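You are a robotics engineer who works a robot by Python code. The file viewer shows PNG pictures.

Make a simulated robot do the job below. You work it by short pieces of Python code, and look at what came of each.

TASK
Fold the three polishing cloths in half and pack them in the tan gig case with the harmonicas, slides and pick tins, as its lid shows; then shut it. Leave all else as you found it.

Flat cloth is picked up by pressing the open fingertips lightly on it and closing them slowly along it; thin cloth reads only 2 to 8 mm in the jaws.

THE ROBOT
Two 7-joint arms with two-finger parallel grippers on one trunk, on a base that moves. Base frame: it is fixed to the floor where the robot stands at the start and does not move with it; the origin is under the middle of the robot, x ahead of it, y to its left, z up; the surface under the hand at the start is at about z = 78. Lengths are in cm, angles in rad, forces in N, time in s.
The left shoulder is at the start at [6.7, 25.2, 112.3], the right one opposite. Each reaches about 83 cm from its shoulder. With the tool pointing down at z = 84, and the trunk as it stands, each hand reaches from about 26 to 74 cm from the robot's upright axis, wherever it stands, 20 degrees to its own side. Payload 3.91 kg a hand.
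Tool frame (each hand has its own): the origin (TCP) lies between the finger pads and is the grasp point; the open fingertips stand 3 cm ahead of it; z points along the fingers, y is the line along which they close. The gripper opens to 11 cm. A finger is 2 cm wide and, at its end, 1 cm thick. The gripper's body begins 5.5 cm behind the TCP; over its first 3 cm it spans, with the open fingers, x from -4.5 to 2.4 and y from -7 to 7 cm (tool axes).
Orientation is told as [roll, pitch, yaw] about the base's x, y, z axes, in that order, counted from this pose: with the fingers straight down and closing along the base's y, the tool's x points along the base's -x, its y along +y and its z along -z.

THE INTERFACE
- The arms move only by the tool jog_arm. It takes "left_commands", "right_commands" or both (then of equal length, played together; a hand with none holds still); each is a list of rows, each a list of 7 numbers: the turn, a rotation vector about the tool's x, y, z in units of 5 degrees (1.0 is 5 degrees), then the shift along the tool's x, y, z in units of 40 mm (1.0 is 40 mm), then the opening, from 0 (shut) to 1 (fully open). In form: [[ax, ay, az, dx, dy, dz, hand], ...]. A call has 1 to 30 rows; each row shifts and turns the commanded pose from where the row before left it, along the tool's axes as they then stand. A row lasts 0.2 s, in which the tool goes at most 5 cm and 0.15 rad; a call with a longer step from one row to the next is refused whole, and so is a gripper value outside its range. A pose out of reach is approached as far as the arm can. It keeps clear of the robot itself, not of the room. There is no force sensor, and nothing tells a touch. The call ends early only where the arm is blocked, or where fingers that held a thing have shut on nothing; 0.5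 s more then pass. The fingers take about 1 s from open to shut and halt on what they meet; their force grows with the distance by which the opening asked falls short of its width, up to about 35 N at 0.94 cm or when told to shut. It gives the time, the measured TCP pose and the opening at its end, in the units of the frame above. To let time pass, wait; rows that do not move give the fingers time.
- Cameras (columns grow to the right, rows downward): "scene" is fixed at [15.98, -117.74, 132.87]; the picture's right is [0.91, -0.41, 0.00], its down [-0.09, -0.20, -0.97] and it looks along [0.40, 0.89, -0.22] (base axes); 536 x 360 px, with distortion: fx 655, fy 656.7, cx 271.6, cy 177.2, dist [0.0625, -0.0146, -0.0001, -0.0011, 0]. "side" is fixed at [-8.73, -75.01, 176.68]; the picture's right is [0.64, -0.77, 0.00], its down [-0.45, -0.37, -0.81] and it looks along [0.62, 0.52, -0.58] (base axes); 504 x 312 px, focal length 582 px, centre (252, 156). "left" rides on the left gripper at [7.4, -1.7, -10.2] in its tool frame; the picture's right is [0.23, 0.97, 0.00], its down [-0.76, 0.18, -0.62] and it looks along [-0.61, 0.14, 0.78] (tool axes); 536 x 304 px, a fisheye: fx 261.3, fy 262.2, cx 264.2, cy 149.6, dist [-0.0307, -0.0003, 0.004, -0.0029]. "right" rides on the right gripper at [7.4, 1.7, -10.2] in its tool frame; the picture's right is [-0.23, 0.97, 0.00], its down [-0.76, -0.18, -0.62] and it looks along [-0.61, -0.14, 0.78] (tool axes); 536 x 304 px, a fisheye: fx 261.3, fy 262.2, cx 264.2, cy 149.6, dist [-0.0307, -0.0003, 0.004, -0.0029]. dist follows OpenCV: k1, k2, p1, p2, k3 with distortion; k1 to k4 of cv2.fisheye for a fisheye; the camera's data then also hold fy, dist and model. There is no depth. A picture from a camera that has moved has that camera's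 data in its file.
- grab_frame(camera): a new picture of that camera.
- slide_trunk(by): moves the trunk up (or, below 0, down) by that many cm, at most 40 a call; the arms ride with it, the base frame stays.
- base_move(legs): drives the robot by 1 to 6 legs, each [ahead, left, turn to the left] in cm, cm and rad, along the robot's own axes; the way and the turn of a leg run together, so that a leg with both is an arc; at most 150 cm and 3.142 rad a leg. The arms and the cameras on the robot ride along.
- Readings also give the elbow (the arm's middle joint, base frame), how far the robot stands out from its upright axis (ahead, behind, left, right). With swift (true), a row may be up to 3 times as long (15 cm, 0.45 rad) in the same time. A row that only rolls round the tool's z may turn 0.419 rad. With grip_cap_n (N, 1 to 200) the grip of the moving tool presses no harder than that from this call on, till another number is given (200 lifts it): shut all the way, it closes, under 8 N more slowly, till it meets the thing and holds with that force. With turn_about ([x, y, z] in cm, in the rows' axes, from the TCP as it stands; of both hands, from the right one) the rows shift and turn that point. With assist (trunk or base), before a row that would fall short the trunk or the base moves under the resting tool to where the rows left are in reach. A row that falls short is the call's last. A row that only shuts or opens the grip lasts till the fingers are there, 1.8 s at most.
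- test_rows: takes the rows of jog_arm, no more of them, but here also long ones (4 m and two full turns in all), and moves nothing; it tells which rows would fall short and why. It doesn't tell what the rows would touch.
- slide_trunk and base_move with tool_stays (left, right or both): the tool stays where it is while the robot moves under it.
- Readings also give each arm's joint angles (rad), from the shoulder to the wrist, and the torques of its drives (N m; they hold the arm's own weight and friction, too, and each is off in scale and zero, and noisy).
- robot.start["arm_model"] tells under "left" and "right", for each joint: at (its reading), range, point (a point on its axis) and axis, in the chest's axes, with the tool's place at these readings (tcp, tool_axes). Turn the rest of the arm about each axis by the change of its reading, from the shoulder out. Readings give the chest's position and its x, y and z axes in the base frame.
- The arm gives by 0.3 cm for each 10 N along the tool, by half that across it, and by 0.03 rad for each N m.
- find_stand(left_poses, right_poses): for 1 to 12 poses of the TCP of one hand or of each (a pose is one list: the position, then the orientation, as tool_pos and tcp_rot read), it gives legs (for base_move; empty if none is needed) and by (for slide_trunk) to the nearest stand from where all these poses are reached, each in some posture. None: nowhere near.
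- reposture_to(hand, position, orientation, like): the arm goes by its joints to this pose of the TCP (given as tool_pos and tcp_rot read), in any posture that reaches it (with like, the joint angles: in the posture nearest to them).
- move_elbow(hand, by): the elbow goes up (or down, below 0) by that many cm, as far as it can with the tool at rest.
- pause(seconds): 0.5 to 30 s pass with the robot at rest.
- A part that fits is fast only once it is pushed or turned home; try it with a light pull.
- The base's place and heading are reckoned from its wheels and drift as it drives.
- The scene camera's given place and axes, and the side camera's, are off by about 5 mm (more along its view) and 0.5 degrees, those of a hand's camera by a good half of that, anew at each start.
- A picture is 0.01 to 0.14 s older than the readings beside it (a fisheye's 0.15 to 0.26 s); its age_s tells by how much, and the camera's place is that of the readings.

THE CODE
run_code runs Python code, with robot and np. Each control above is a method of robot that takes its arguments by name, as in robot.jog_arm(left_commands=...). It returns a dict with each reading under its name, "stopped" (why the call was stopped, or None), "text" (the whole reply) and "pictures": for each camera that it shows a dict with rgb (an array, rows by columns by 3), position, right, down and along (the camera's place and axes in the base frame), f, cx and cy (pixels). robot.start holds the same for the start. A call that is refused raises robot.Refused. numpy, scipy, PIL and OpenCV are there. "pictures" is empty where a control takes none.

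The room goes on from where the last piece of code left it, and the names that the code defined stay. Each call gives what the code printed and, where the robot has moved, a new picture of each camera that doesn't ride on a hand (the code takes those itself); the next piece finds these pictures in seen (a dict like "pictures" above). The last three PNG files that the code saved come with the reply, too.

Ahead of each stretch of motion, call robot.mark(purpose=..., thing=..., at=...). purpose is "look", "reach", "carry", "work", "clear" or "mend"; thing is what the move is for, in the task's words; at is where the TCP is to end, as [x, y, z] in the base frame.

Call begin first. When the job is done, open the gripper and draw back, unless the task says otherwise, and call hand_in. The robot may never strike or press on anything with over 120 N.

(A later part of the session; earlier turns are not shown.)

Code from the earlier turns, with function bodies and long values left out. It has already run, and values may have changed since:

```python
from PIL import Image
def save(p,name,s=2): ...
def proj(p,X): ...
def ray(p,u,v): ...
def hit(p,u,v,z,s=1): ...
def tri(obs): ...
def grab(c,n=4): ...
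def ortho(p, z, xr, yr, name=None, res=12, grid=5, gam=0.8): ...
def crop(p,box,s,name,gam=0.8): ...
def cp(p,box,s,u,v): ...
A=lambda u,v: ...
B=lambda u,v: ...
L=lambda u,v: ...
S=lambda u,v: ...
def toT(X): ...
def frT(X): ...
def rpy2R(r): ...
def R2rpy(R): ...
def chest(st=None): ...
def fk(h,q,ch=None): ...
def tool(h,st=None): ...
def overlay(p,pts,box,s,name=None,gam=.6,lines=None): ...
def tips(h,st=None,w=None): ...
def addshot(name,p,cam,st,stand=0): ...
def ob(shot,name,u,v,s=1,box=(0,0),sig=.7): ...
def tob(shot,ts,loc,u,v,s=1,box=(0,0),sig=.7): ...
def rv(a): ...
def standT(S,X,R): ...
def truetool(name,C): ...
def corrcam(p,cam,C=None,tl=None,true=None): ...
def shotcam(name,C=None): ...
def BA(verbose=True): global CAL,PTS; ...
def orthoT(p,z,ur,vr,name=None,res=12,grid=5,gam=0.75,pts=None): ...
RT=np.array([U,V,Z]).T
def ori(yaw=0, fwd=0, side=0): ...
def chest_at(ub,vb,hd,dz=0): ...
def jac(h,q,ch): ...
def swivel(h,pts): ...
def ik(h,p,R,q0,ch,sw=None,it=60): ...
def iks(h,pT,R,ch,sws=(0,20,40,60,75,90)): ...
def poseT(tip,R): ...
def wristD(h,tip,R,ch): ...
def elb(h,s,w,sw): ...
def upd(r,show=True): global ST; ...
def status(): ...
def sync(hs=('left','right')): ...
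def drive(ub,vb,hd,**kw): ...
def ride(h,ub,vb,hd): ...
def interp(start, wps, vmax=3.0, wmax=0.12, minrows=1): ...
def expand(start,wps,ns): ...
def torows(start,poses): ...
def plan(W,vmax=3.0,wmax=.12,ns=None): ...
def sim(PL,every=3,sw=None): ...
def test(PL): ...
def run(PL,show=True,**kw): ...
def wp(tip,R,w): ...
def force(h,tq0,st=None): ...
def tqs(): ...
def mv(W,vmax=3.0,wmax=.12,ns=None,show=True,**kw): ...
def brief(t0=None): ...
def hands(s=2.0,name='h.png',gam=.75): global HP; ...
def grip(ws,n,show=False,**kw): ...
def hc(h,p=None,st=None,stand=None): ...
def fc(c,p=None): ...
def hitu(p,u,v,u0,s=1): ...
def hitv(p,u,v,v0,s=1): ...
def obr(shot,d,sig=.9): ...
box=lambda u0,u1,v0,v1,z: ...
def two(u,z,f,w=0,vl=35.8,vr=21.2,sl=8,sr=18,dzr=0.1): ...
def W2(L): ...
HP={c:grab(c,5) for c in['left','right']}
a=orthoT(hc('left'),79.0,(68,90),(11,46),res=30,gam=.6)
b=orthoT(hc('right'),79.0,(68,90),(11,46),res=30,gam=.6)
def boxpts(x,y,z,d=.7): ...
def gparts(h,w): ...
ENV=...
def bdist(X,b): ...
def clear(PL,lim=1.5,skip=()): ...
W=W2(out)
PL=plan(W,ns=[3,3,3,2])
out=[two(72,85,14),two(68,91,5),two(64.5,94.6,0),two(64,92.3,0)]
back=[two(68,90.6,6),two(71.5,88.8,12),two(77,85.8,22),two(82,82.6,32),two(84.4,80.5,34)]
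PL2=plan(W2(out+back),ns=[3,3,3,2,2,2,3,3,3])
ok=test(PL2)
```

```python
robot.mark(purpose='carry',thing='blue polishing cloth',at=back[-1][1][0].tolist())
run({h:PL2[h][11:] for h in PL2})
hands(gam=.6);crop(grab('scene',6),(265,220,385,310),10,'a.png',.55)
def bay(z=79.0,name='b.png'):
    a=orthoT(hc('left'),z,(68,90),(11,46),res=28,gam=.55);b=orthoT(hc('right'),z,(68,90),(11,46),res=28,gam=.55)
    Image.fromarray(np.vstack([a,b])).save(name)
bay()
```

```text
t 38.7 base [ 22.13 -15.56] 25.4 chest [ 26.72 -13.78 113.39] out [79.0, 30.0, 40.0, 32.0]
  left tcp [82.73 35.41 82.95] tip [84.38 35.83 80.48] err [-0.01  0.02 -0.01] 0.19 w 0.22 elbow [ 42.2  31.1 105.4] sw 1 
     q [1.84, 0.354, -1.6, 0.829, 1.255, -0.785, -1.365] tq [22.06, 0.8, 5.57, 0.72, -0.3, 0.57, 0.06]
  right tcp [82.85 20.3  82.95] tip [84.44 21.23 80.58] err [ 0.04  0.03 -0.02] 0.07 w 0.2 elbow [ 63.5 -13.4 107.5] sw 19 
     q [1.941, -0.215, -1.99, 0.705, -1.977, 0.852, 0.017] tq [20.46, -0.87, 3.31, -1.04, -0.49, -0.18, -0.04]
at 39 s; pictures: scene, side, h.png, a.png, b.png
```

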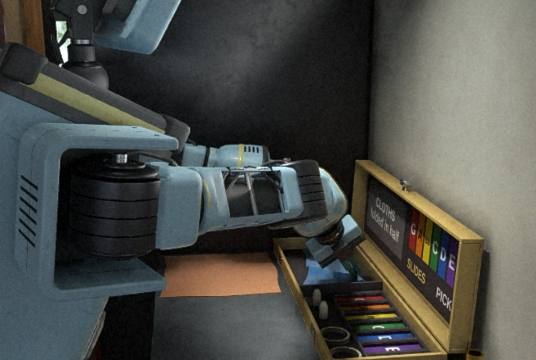

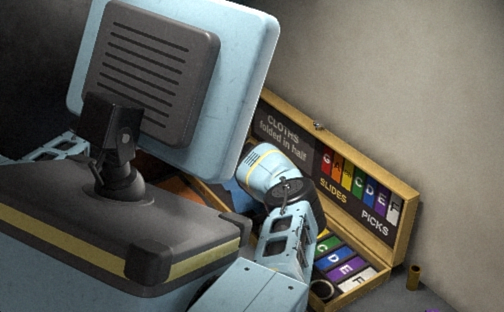

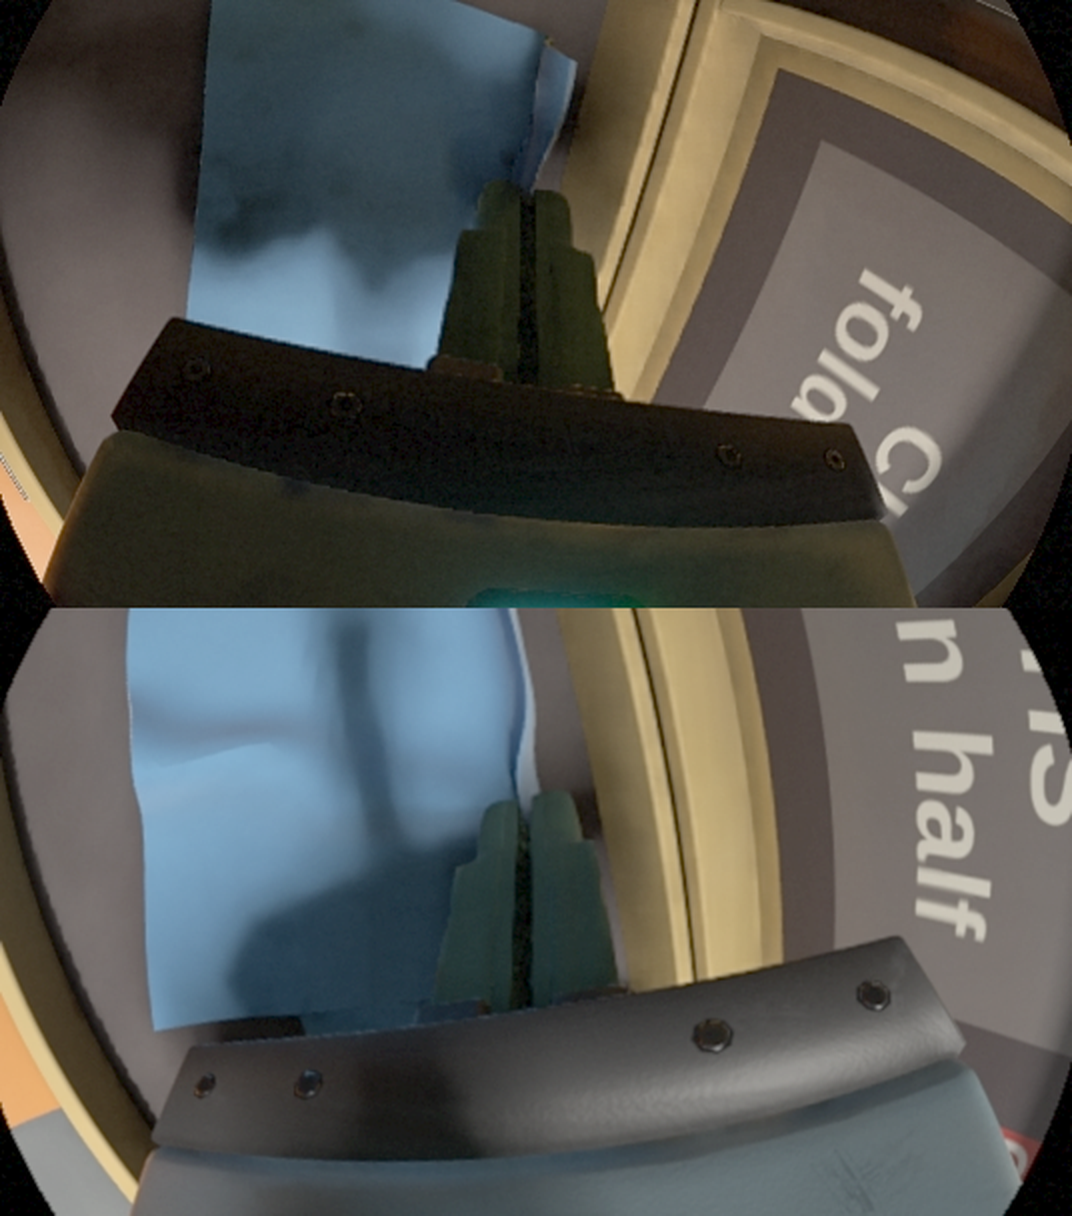

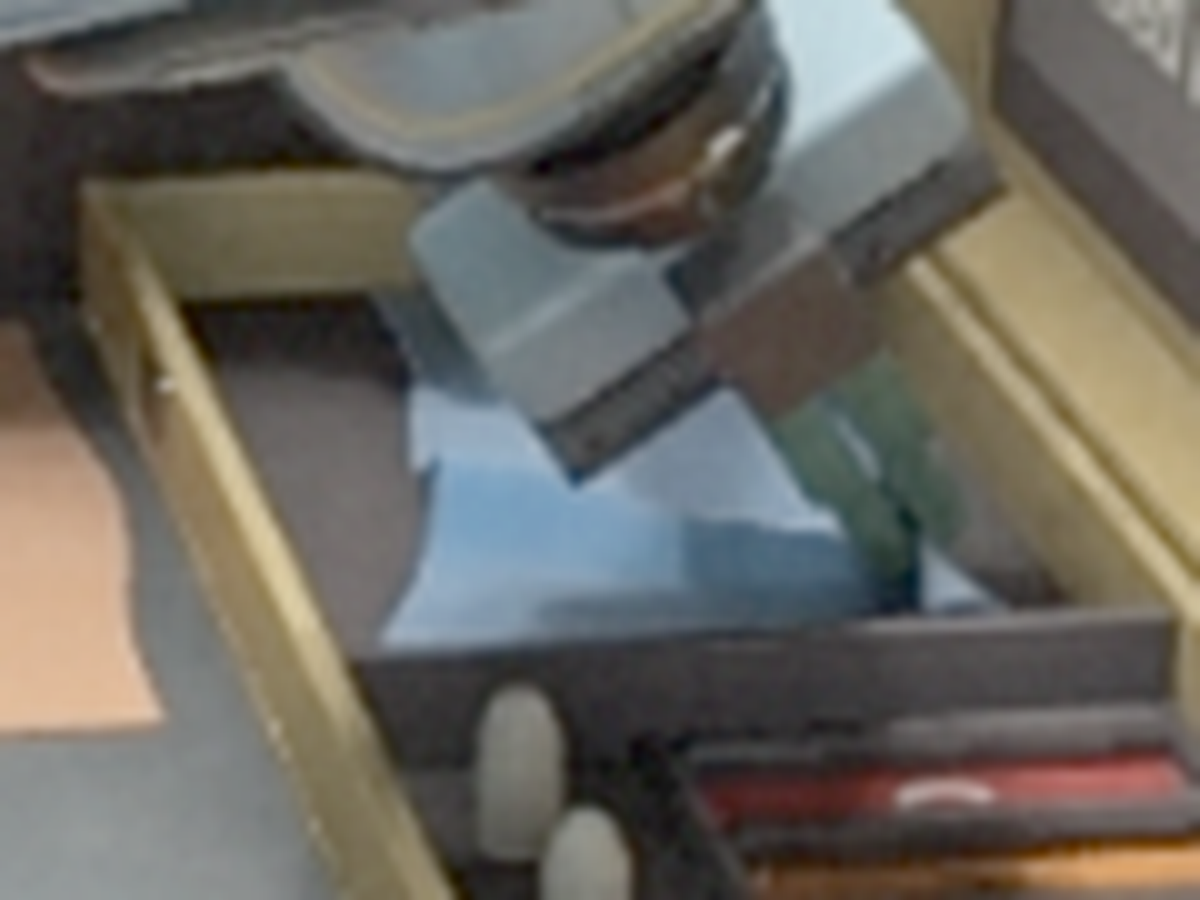

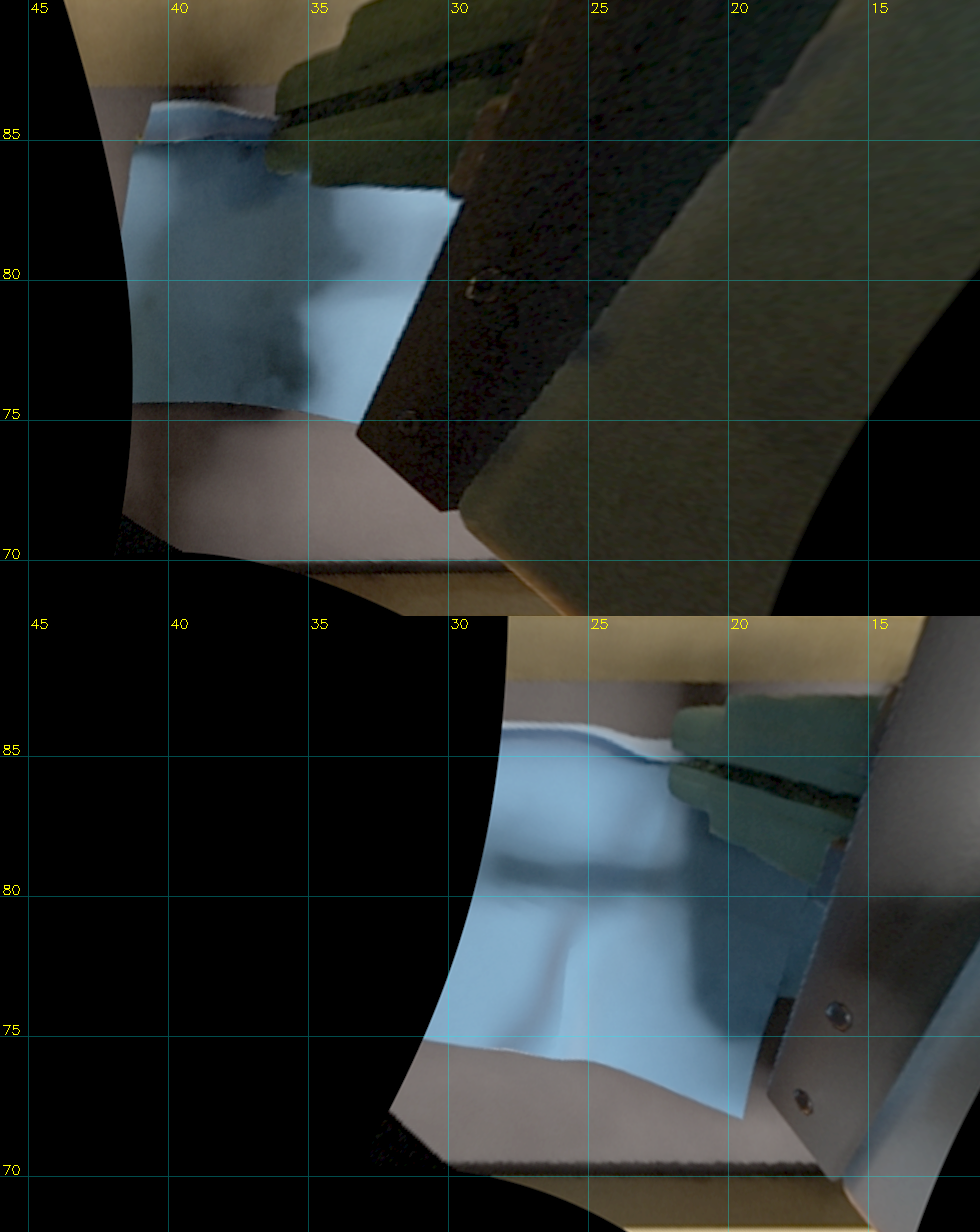

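```python
W=W2([two(84.4,80.5,34,2.0),two(83,84,32,2.5),two(77,90,20,2.5)])
PL=plan(W,ns=[3,3,4]);clear(PL);sim({'left':PL['left']},3)
robot.mark(purpose='clear',thing='blue polishing cloth',at=W['right'][-1][0].tolist())
run(PL)
hands(gam=.6);crop(grab('scene',6),(265,220,385,310),10,'a.png',.55);bay()
```

```text
hand-hand min 2.0
  near ('left', 'finger', 'table') (1.12, 2)
  near ('left', 'finger', 'floor') (0.42, 2)
  near ('left', 'finger', 'back') (1.06, 2)
  near ('right', 'finger', 'table') (1.08, 2)
  near ('right', 'finger', 'floor') (0.38, 2)
  near ('right', 'body', 'div') (1.13, 0)
  near ('right', 'finger', 'back') (0.97, 2)
left 0 tcp [83. 35. 83.] elbow [ 42.  31. 105.] wrist [72. 33. 99.] [ 1.84  0.36 -1.6   0.83  1.25 -0.78 -1.36] 
left 3 tcp [82. 35. 84.] elbow [ 42.  32. 106.] wrist [ 72.  33. 100.] [ 1.86  0.38 -1.6   0.88  1.25 -0.82 -1.34] 
left 6 tcp [80. 35. 88.] elbow [ 40.  34. 109.] wrist [ 71.  33. 105.] [ 1.94  0.46 -1.61  1.03  1.28 -0.97 -1.31] 
left 9 tcp [76. 35. 93.] elbow [ 39.  35. 112.] wrist [ 70.  33. 110.] [ 2.04  0.52 -1.61  1.15  1.36 -1.21 -1.32] 
t 41.8 base [ 22.13 -15.56] 25.4 chest [ 26.7  -13.83 113.53] out [74.0, 30.0, 46.0, 31.0]
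  left tcp [75.99 35.29 92.76] tip [77.02 35.72 89.97] err [ 0.01 -0.09 -0.03] 0.24 w 2.62 elbow [ 38.8  35.5 112.5] sw 4 
     q [2.059, 0.524, -1.653, 1.157, 1.386, -1.187, -1.309] tq [20.83, 0.06, 7.32, -0.35, -0.13, 0.25, -0.02]
  right tcp [76.03 20.31 92.74] tip [76.99 21.24 90.06] err [ 0.    0.03 -0.04] 0.29 w 2.6 elbow [ 65.8 -15.8 114.6] sw 16 
     q [2.138, -0.113, -1.831, 1.004, -1.712, 1.073, 0.028] tq [20.13, -0.43, 5.76, -1.19, -0.25, -0.18, -0.1]
at 42 s; pictures: scene, side, h.png, a.png, b.png
```

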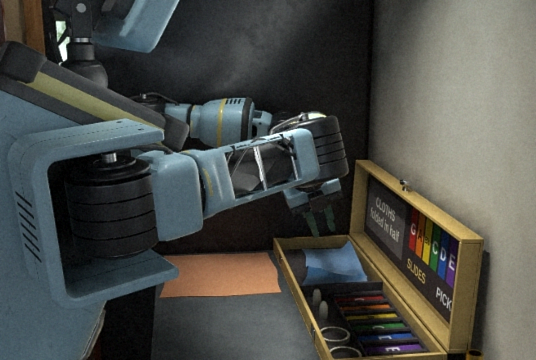

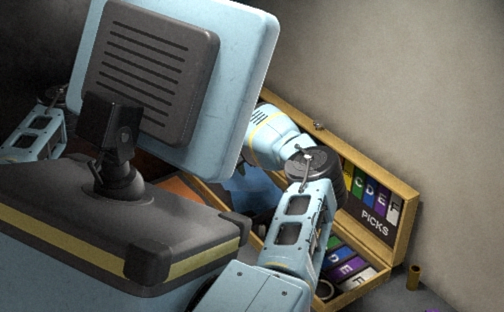

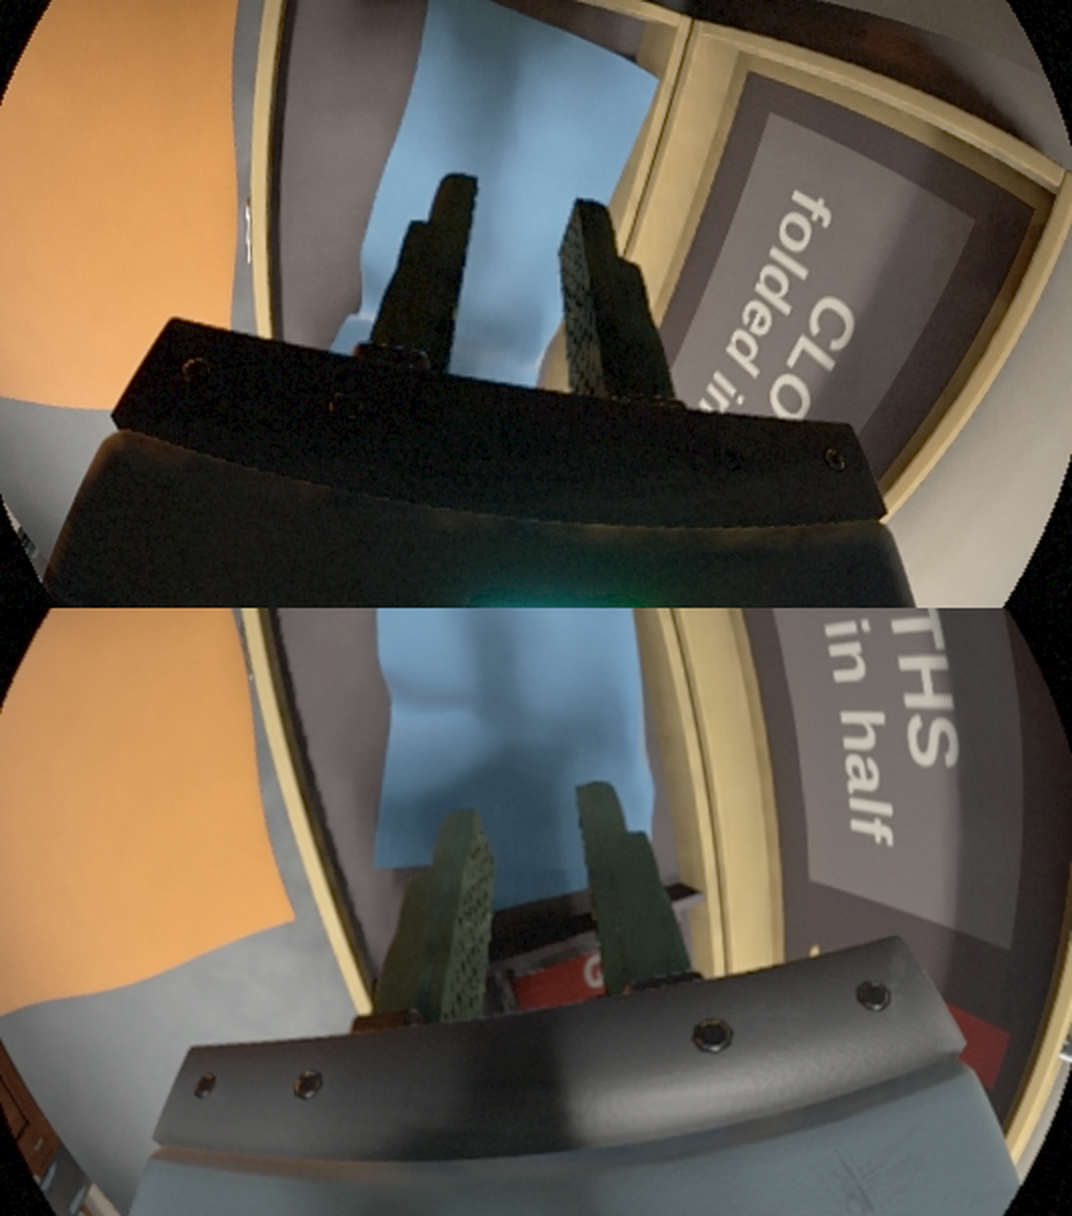

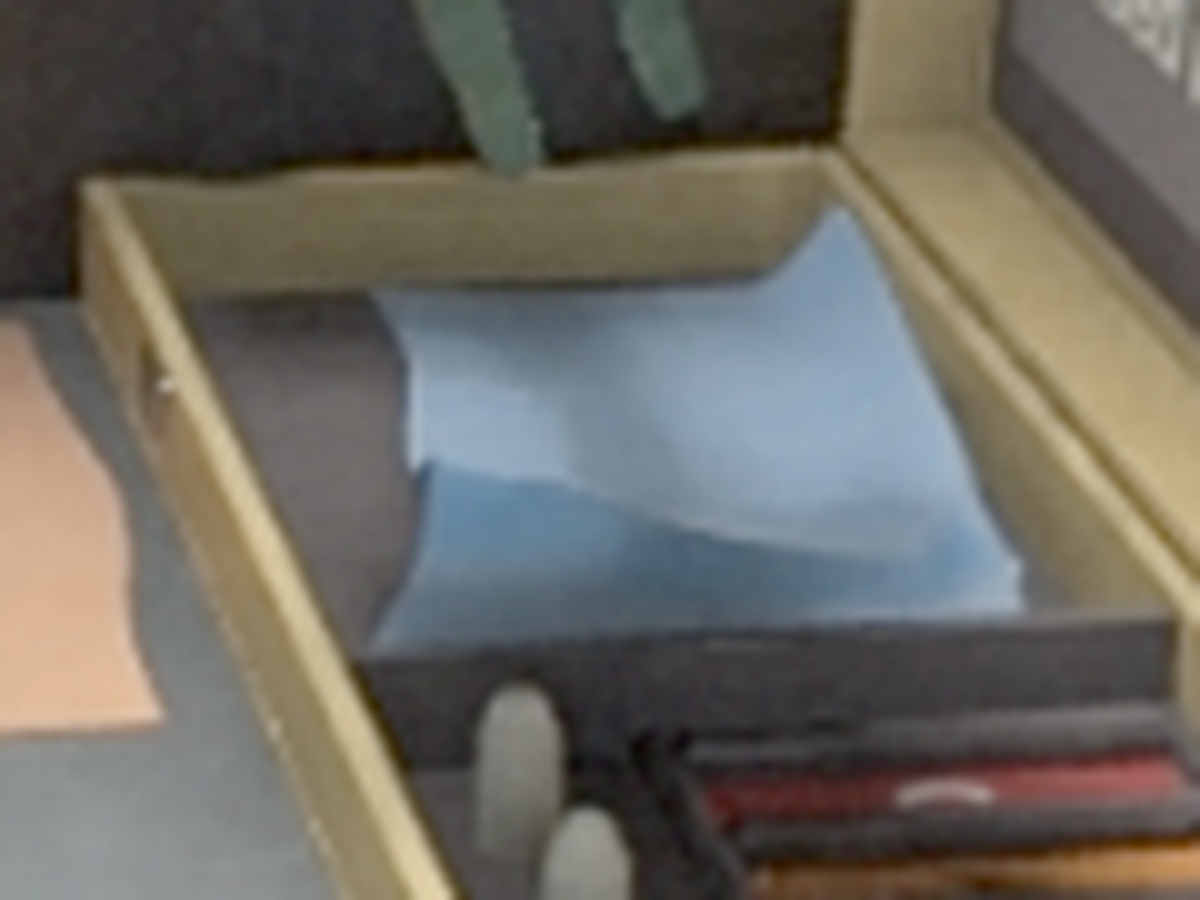

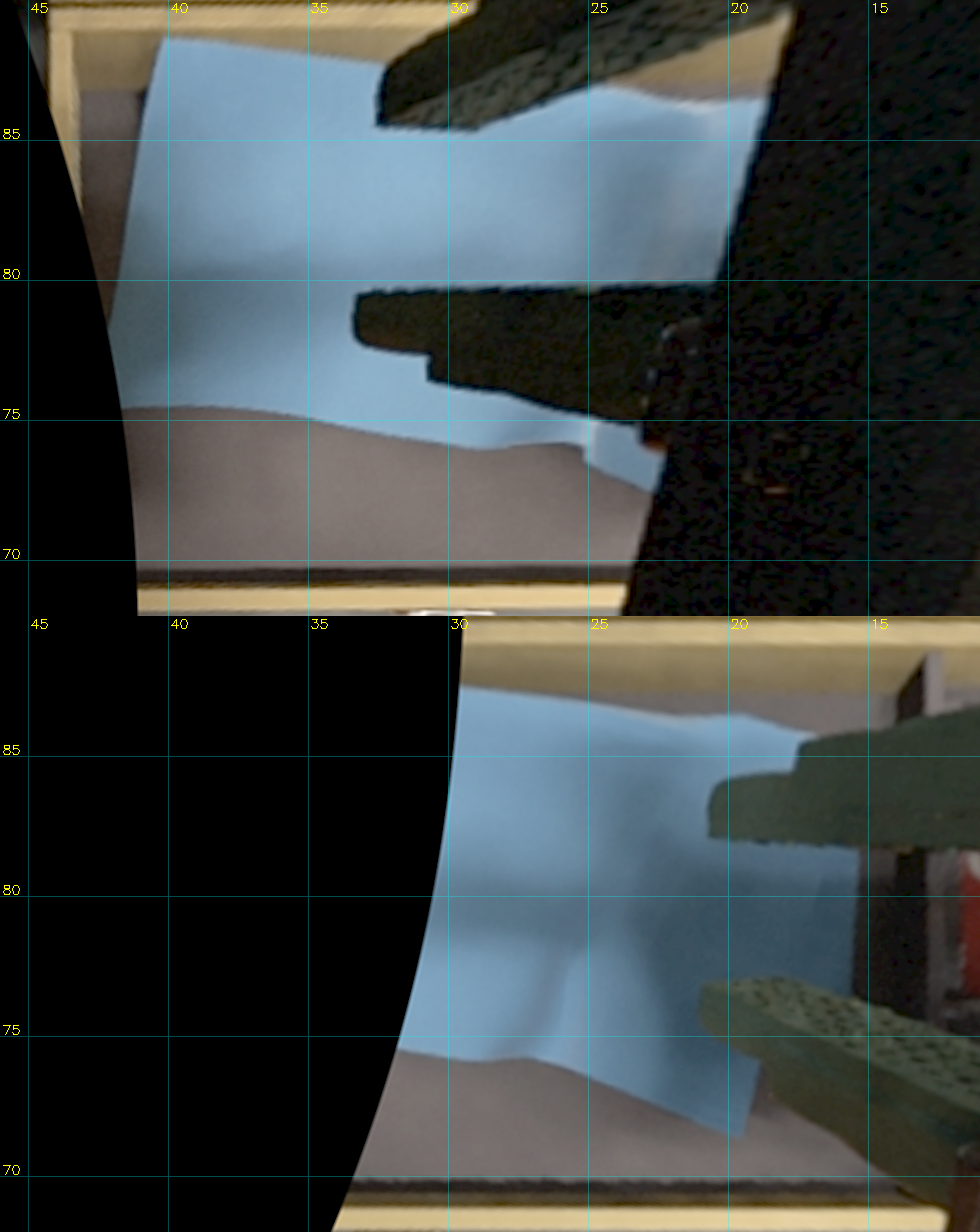

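```python
W={'left':[wp([75.5,29,89],ori(-90,8,3),4),wp([74.5,22,86],ori(-90,0,0),4)],'right':[wp([71,7,93],ori(-90,10,16),4),wp([66,-6,93],ori(-90,0,10),4.5)]}
PL=plan(W,ns=[5,5]);clear(PL);sim(PL,4);ok=test(PL)
if ok:
    robot.mark(purpose='mend',thing='blue polishing cloth',at=W['left'][-1][0].tolist())
    run(PL)
hands(gam=.6);HP['left']=grab('left',6);orthoT(hc('left'),79.05,(68,90),(11,36),'b.png',res=40,gam=.55,grid=2);crop(grab('side',6),(210,160,330,260),10,'a.png',.5)
```

```text
hand-hand min 3.4
left 0 tcp [76. 34. 93.] elbow [ 39.  35. 113.] wrist [ 70.  32. 111.] [ 2.06  0.5  -1.65  1.14  1.42 -1.23 -1.31] 
left 4 tcp [75. 29. 92.] elbow [ 42.  32. 113.] wrist [ 72.  28. 111.] [ 2.06  0.39 -1.65  1.09  1.52 -1.39 -1.31] 
left 8 tcp [75. 23. 90.] elbow [ 44.  30. 111.] wrist [ 74.  23. 109.] [ 2.03  0.3  -1.65  1.06  1.57 -1.45 -1.25] 
left 9 tcp [74. 22. 89.] elbow [ 45.  29. 111.] wrist [ 74.  22. 108.] [ 2.02  0.27 -1.66  1.04  1.59 -1.47 -1.24] 
right 0 tcp [75. 17. 93.] elbow [ 68. -19. 116.] wrist [ 69.  12. 111.] [ 2.18 -0.01 -1.83  1.19 -1.71  1.09  0.11] 
right 4 tcp [70.  6. 96.] elbow [ 71. -29. 119.] wrist [ 67.   1. 114.] [ 2.27  0.32 -1.8   1.72 -1.64  1.16  0.27] 
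right 8 tcp [67. -4. 96.] elbow [ 72. -38. 119.] wrist [ 66.  -8. 115.] [ 2.3   0.58 -1.8   2.02 -1.51  1.23  0.3 ] 
right 9 tcp [66. -7. 96.] elbow [ 72. -40. 119.] wrist [ 66. -10. 115.] [ 2.31  0.64 -1.8   2.09 -1.48  1.24  0.29] 
every row is in reach
t 44.3 base [ 22.13 -15.56] 25.4 chest [ 26.72 -13.75 113.48] out [69.0, 30.0, 38.0, 50.0]
  left tcp [74.52 22.03 89.03] tip [74.53 22.02 86.03] err [0.02 0.03 0.03] 0.25 w 4.02 elbow [ 44.6  29.2 111. ] sw 3 
     q [2.014, 0.269, -1.649, 1.044, 1.581, -1.471, -1.234] tq [20.64, 0.63, 6.42, 0.32, 0.03, 0.08, 0.0]
  right tcp [65.99 -6.48 95.85] tip [66.   -5.95 92.9 ] err [-0.01  0.04 -0.1 ] 0.41 w 4.6 elbow [ 71.6 -39.8 119.1] sw 12 
     q [2.311, 0.642, -1.798, 2.091, -1.485, 1.241, 0.297] tq [15.2, -1.35, 6.7, -0.49, 0.08, -0.04, -0.11]
at 44 s; pictures: scene, side, h.png, b.png, a.png
```

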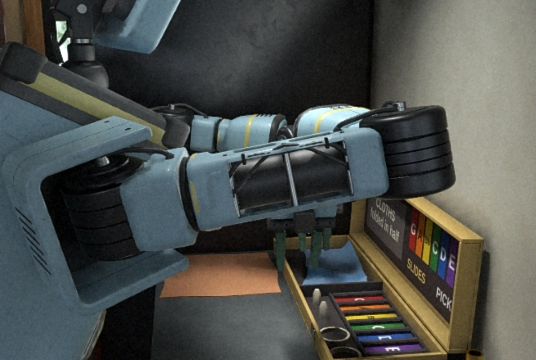

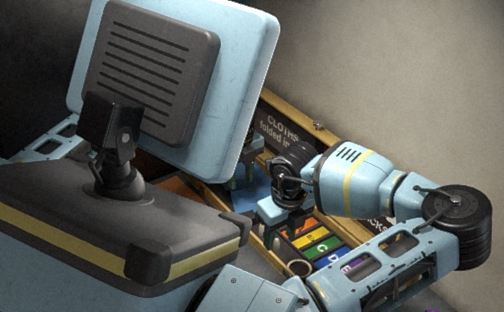

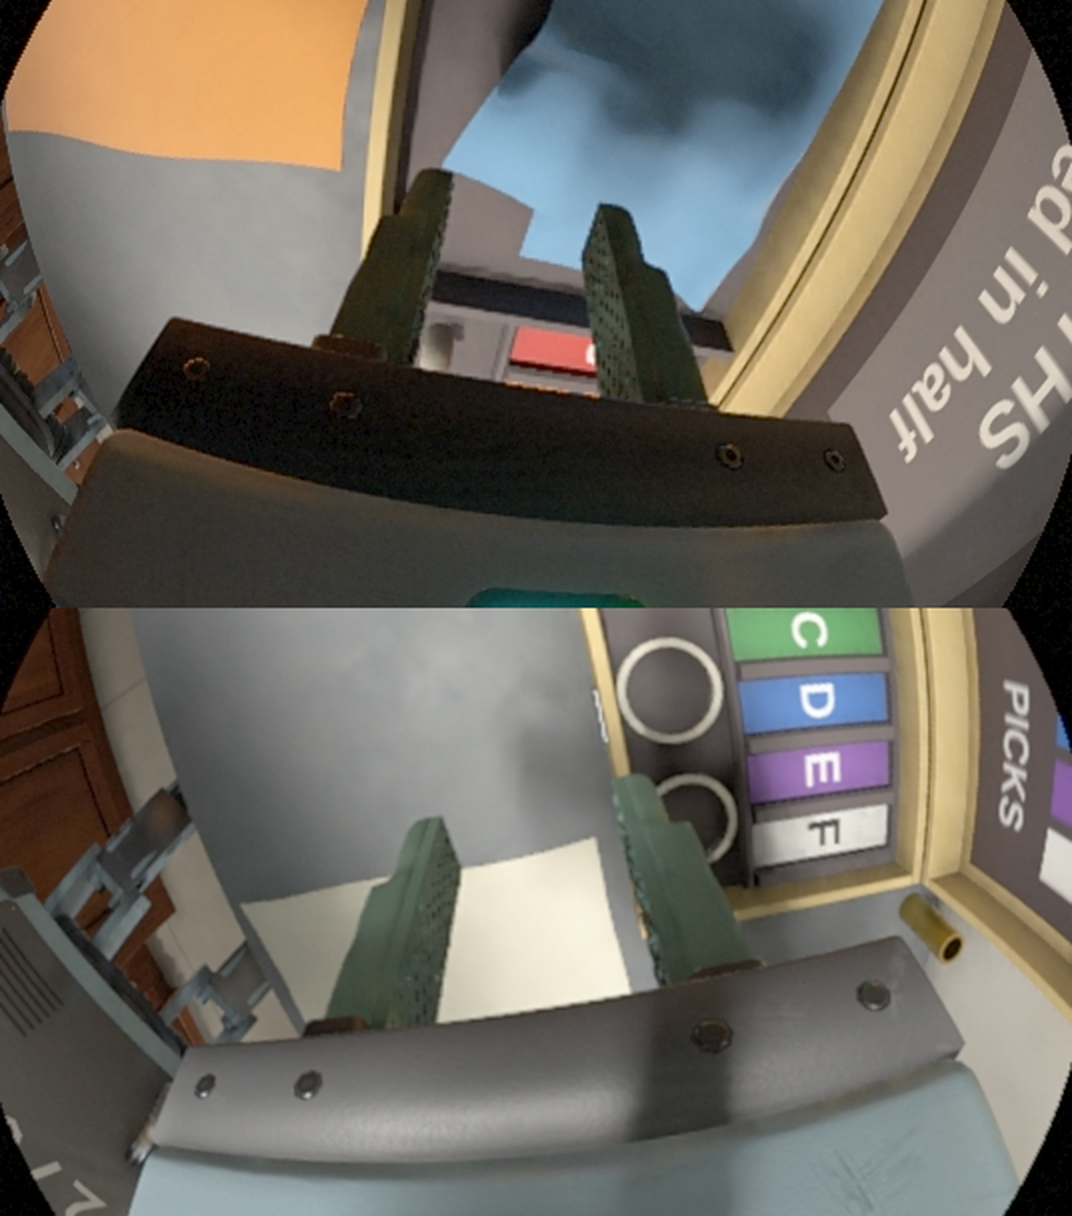

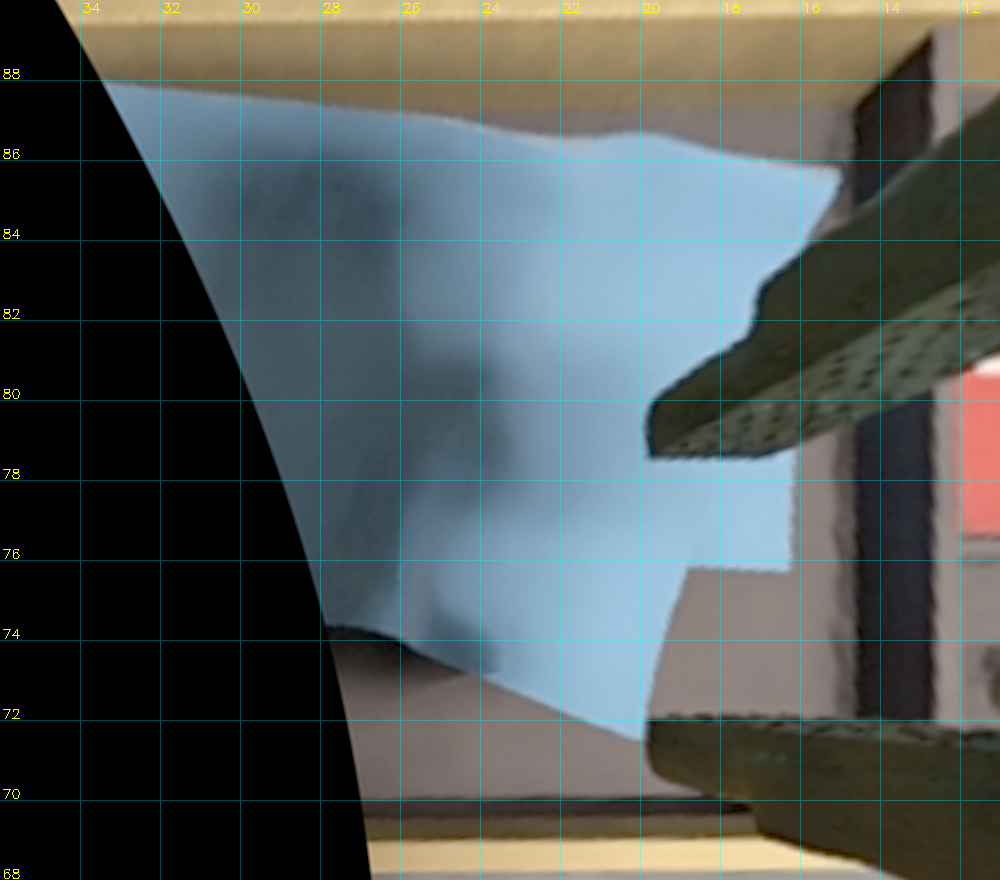

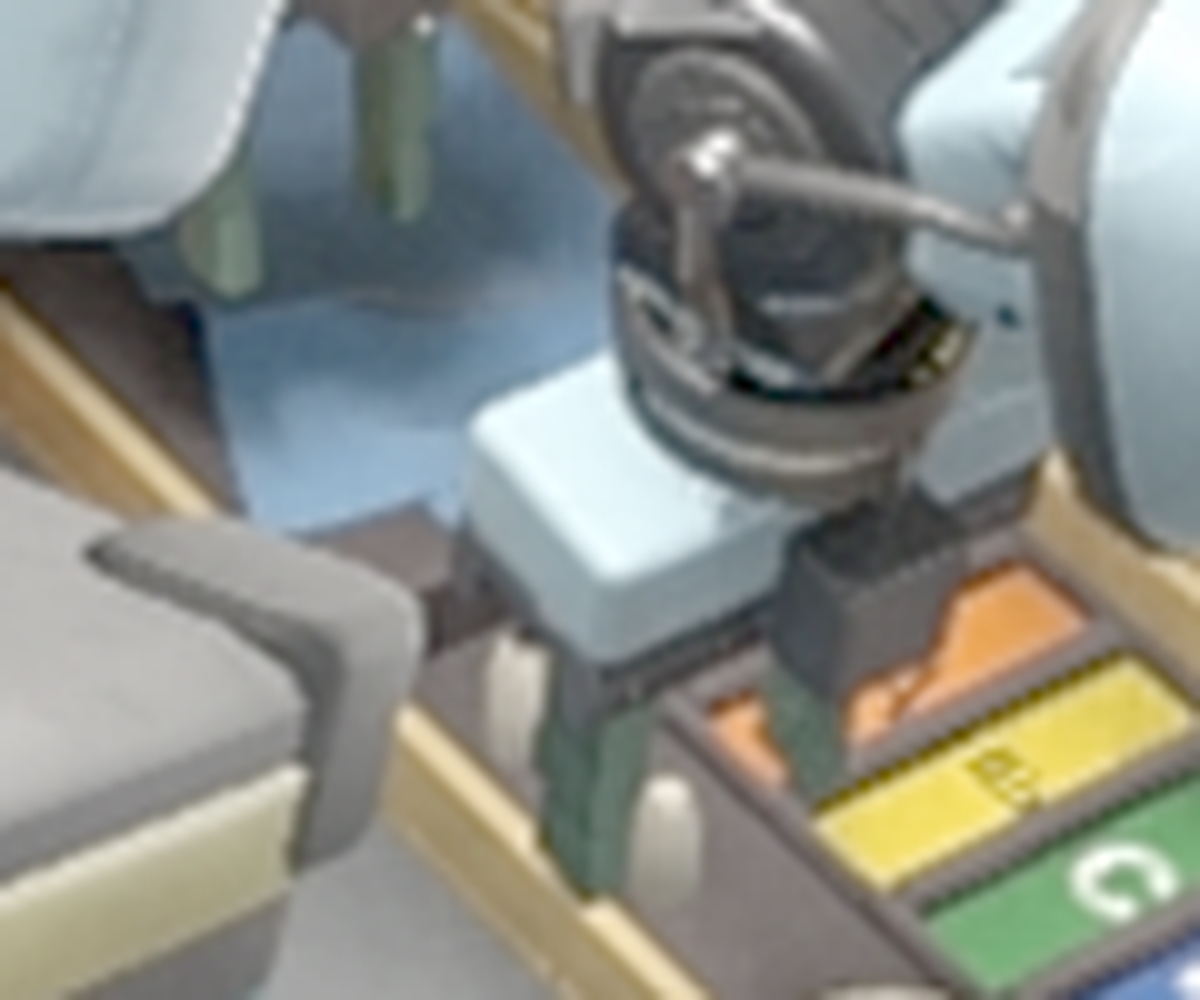

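```python
Rv=ori(-90,0,0)
robot.mark(purpose='mend',thing='blue polishing cloth',at=poseT([73.8,20.8,78.8],Rv).tolist())
mv({'left':[wp([73.8,20.8,81],Rv,2.9),wp([73.8,20.8,79.7],Rv,2.9)]},ns=[3,2],show=False);t0=tqs();brief()
mv({'left':[wp([73.8,20.8,78.75],Rv,2.9)]},ns=[2],show=False);brief(t0)
hands(gam=.6)
```

```text
left tip [73.83 20.77 79.68] err [ 0.04 -0.03 -0.02] w 2.92 elbow [ 45.  29. 107.] F 
  right tip [66.03 -5.98 92.89] err [ 0.02  0.02 -0.11] w 4.6 elbow [ 72. -40. 119.] F 
  left tip [73.84 20.79 79.03] err [ 0.03 -0.01  0.28] w 2.92 elbow [ 45.  29. 107.] F [-0.5  1.2  5.1]
  right tip [65.97 -6.   92.92] err [-0.05 -0.01 -0.08] w 4.6 elbow [ 72. -40. 119.] F [-0.2 -0.3  0.8]
at 46 s; pictures: scene, side, h.png
```

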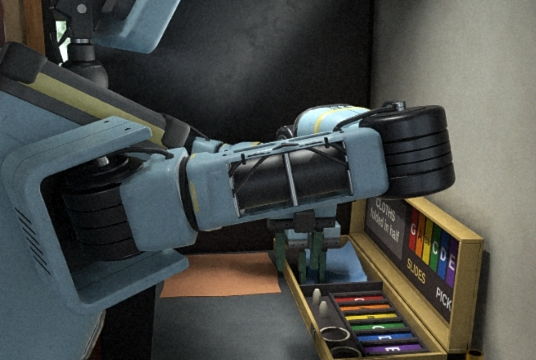

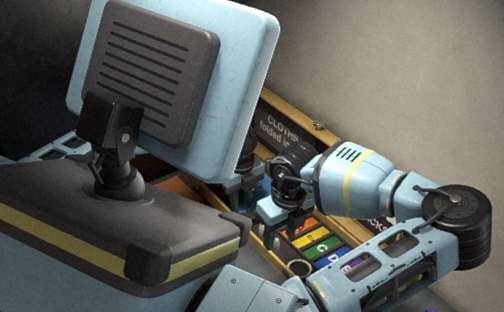

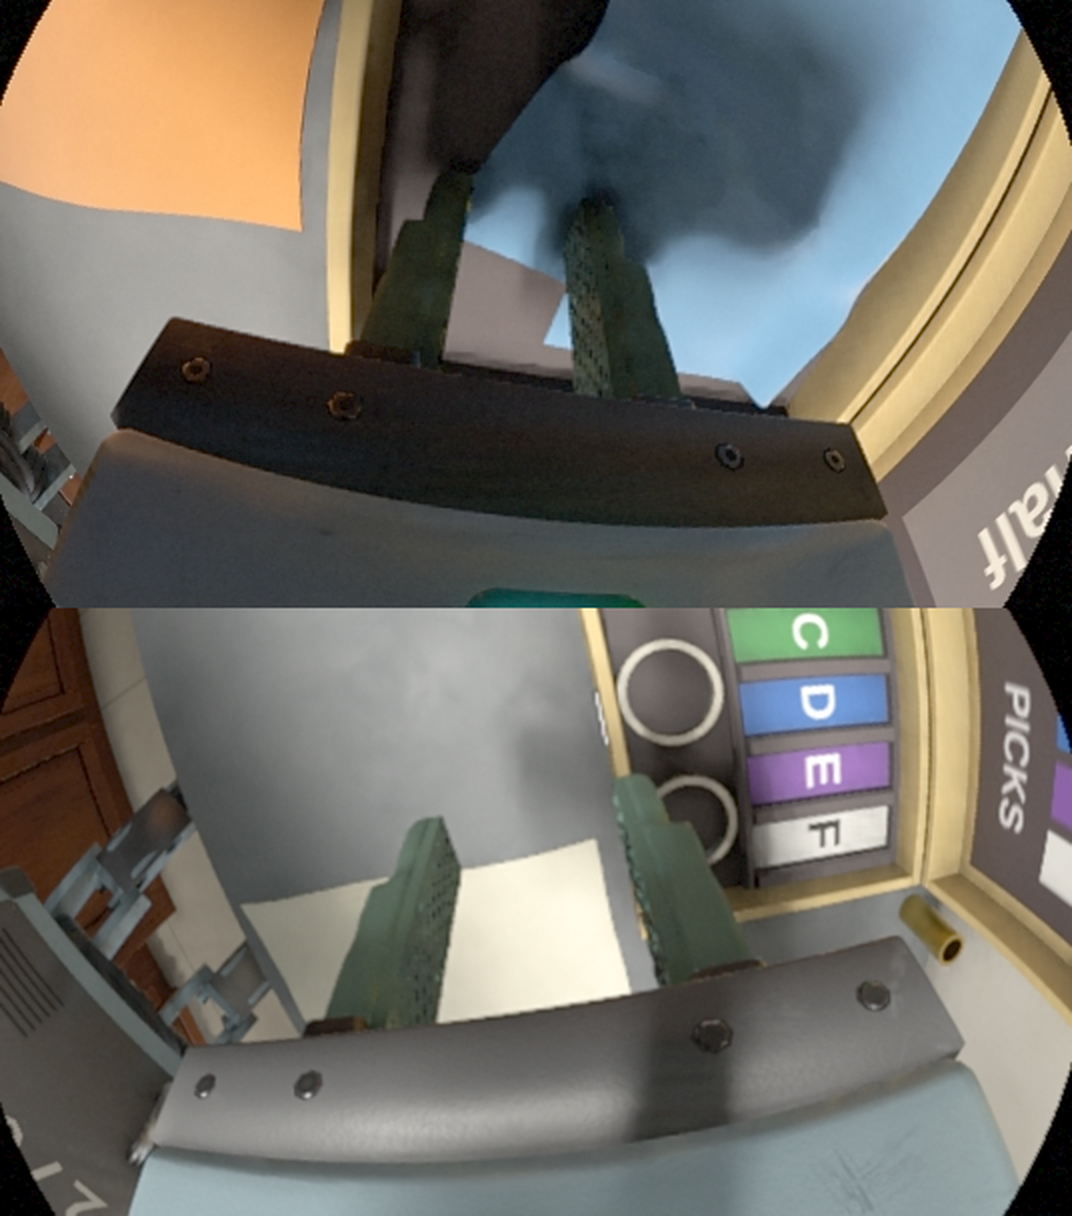

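```python
grip({'left':0},6);brief(t0);p1=grab('left',2)
mv({'left':[wp([74.6,20.2,82.5],ori(-90,2,0),0)]},ns=[3],show=False);brief()
p2=grab('left',3)
im=np.vstack([p1['rgb'],p2['rgb']]);Image.fromarray((255*(im/255.)**.6).astype(np.uint8)).resize((1072,1216),Image.LANCZOS).save('h.png')
crop(grab('scene',6),(265,220,385,310),10,'a.png',.55);crop(grab('side',6),(210,160,330,260),10,'b.png',.5)
```

```text
left tip [73.97 20.71 79.06] err [ 0.16 -0.09  0.31] w 0.0 elbow [ 45.  29. 107.] F [-0.3  1.1  5.2]
  right tip [66.01 -5.99 92.9 ] err [-0.01 -0.   -0.1 ] w 4.6 elbow [ 72. -40. 119.] F [-0.1 -0.2  0.2]
  left tip [74.65 20.21 82.49] err [ 0.05  0.02 -0.01] w 0.0 elbow [ 45.  29. 109.] F 
  right tip [66.02 -5.99 92.91] err [ 0.    0.   -0.09] w 4.6 elbow [ 72. -40. 119.] F
at 54 s; pictures: scene, side, h.png, a.png, b.png
```

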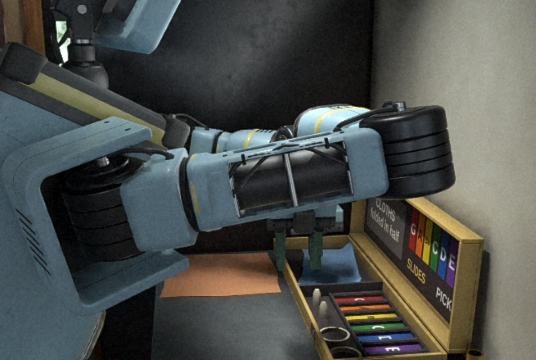

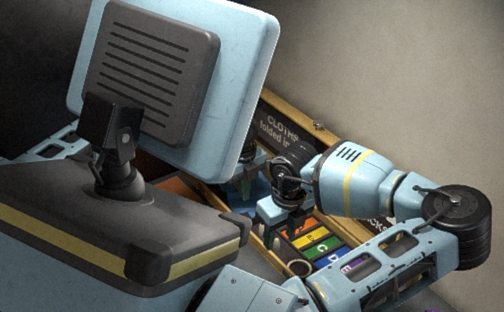

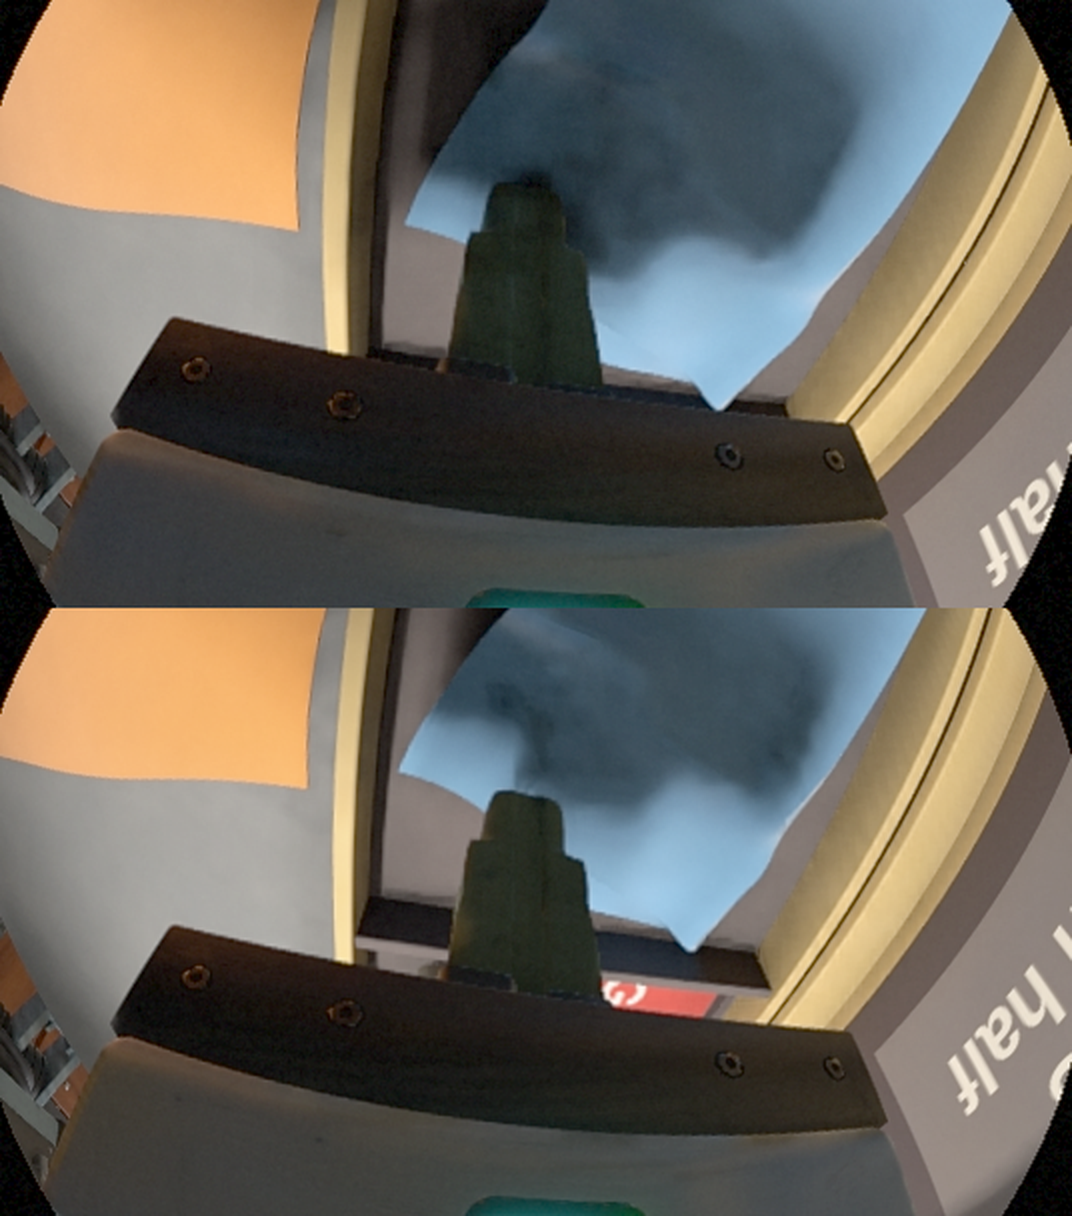

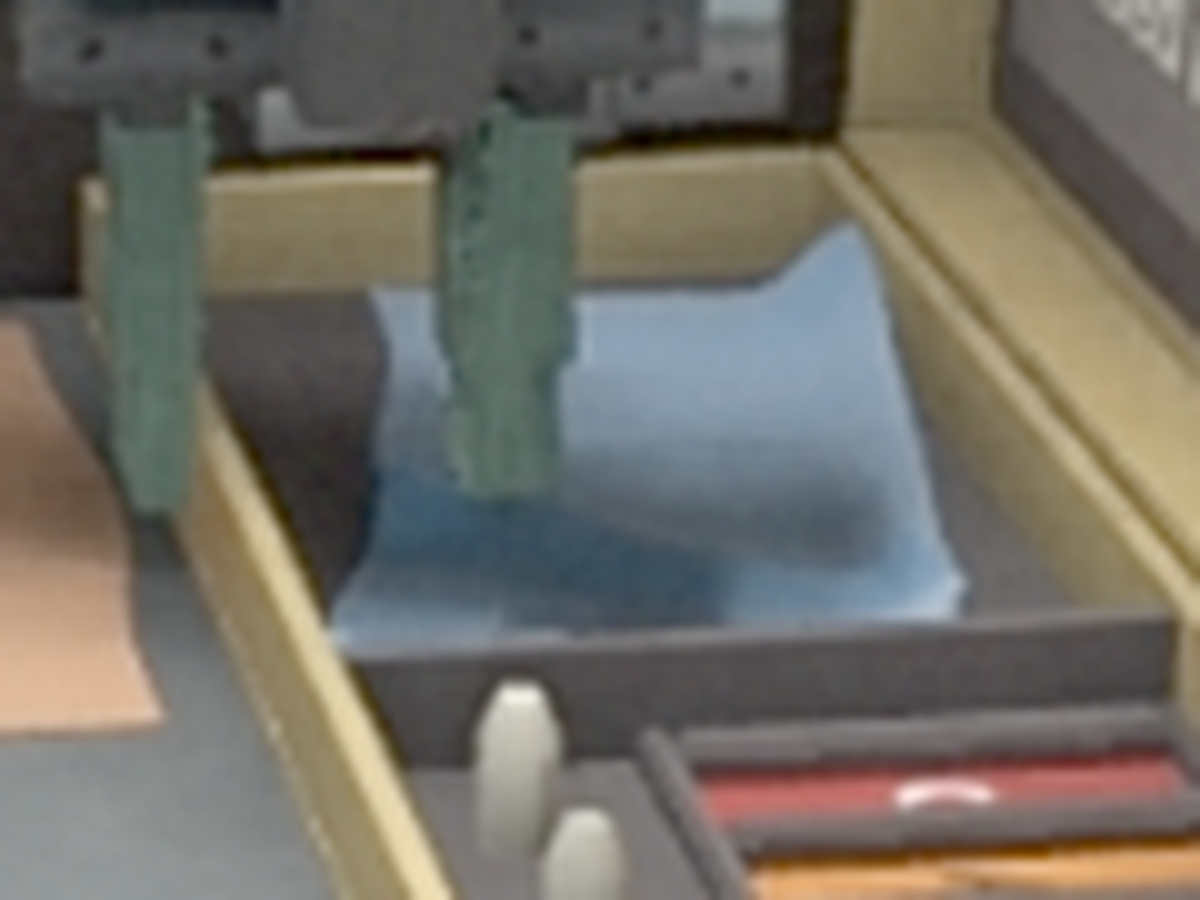

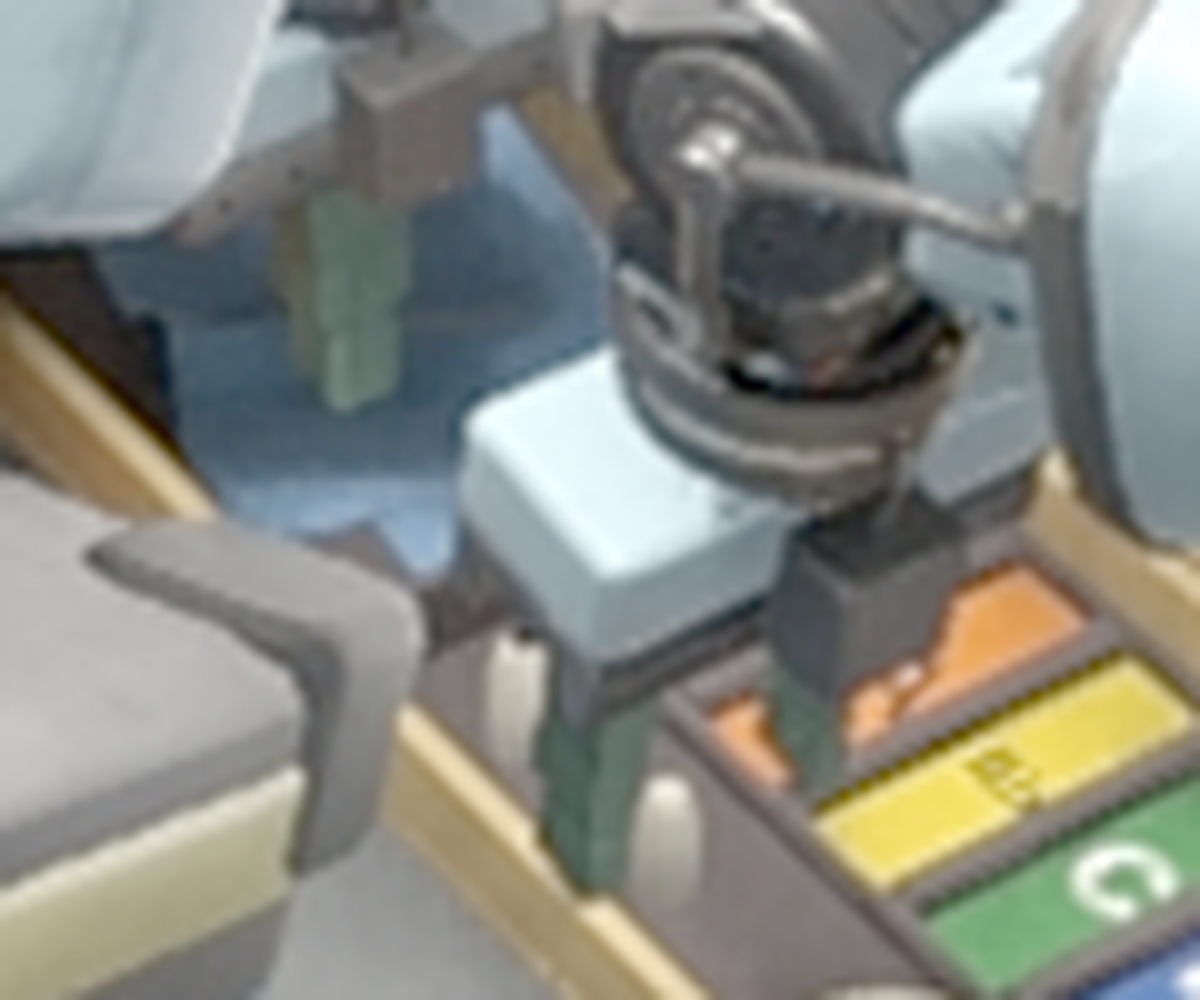

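```python
HP['left']=grab('left',6);orthoT(hc('left'),79.0,(68,90),(11,36),'b.png',res=40,gam=.55,grid=2)
```

```text
at 54 s; pictures: b.png
```

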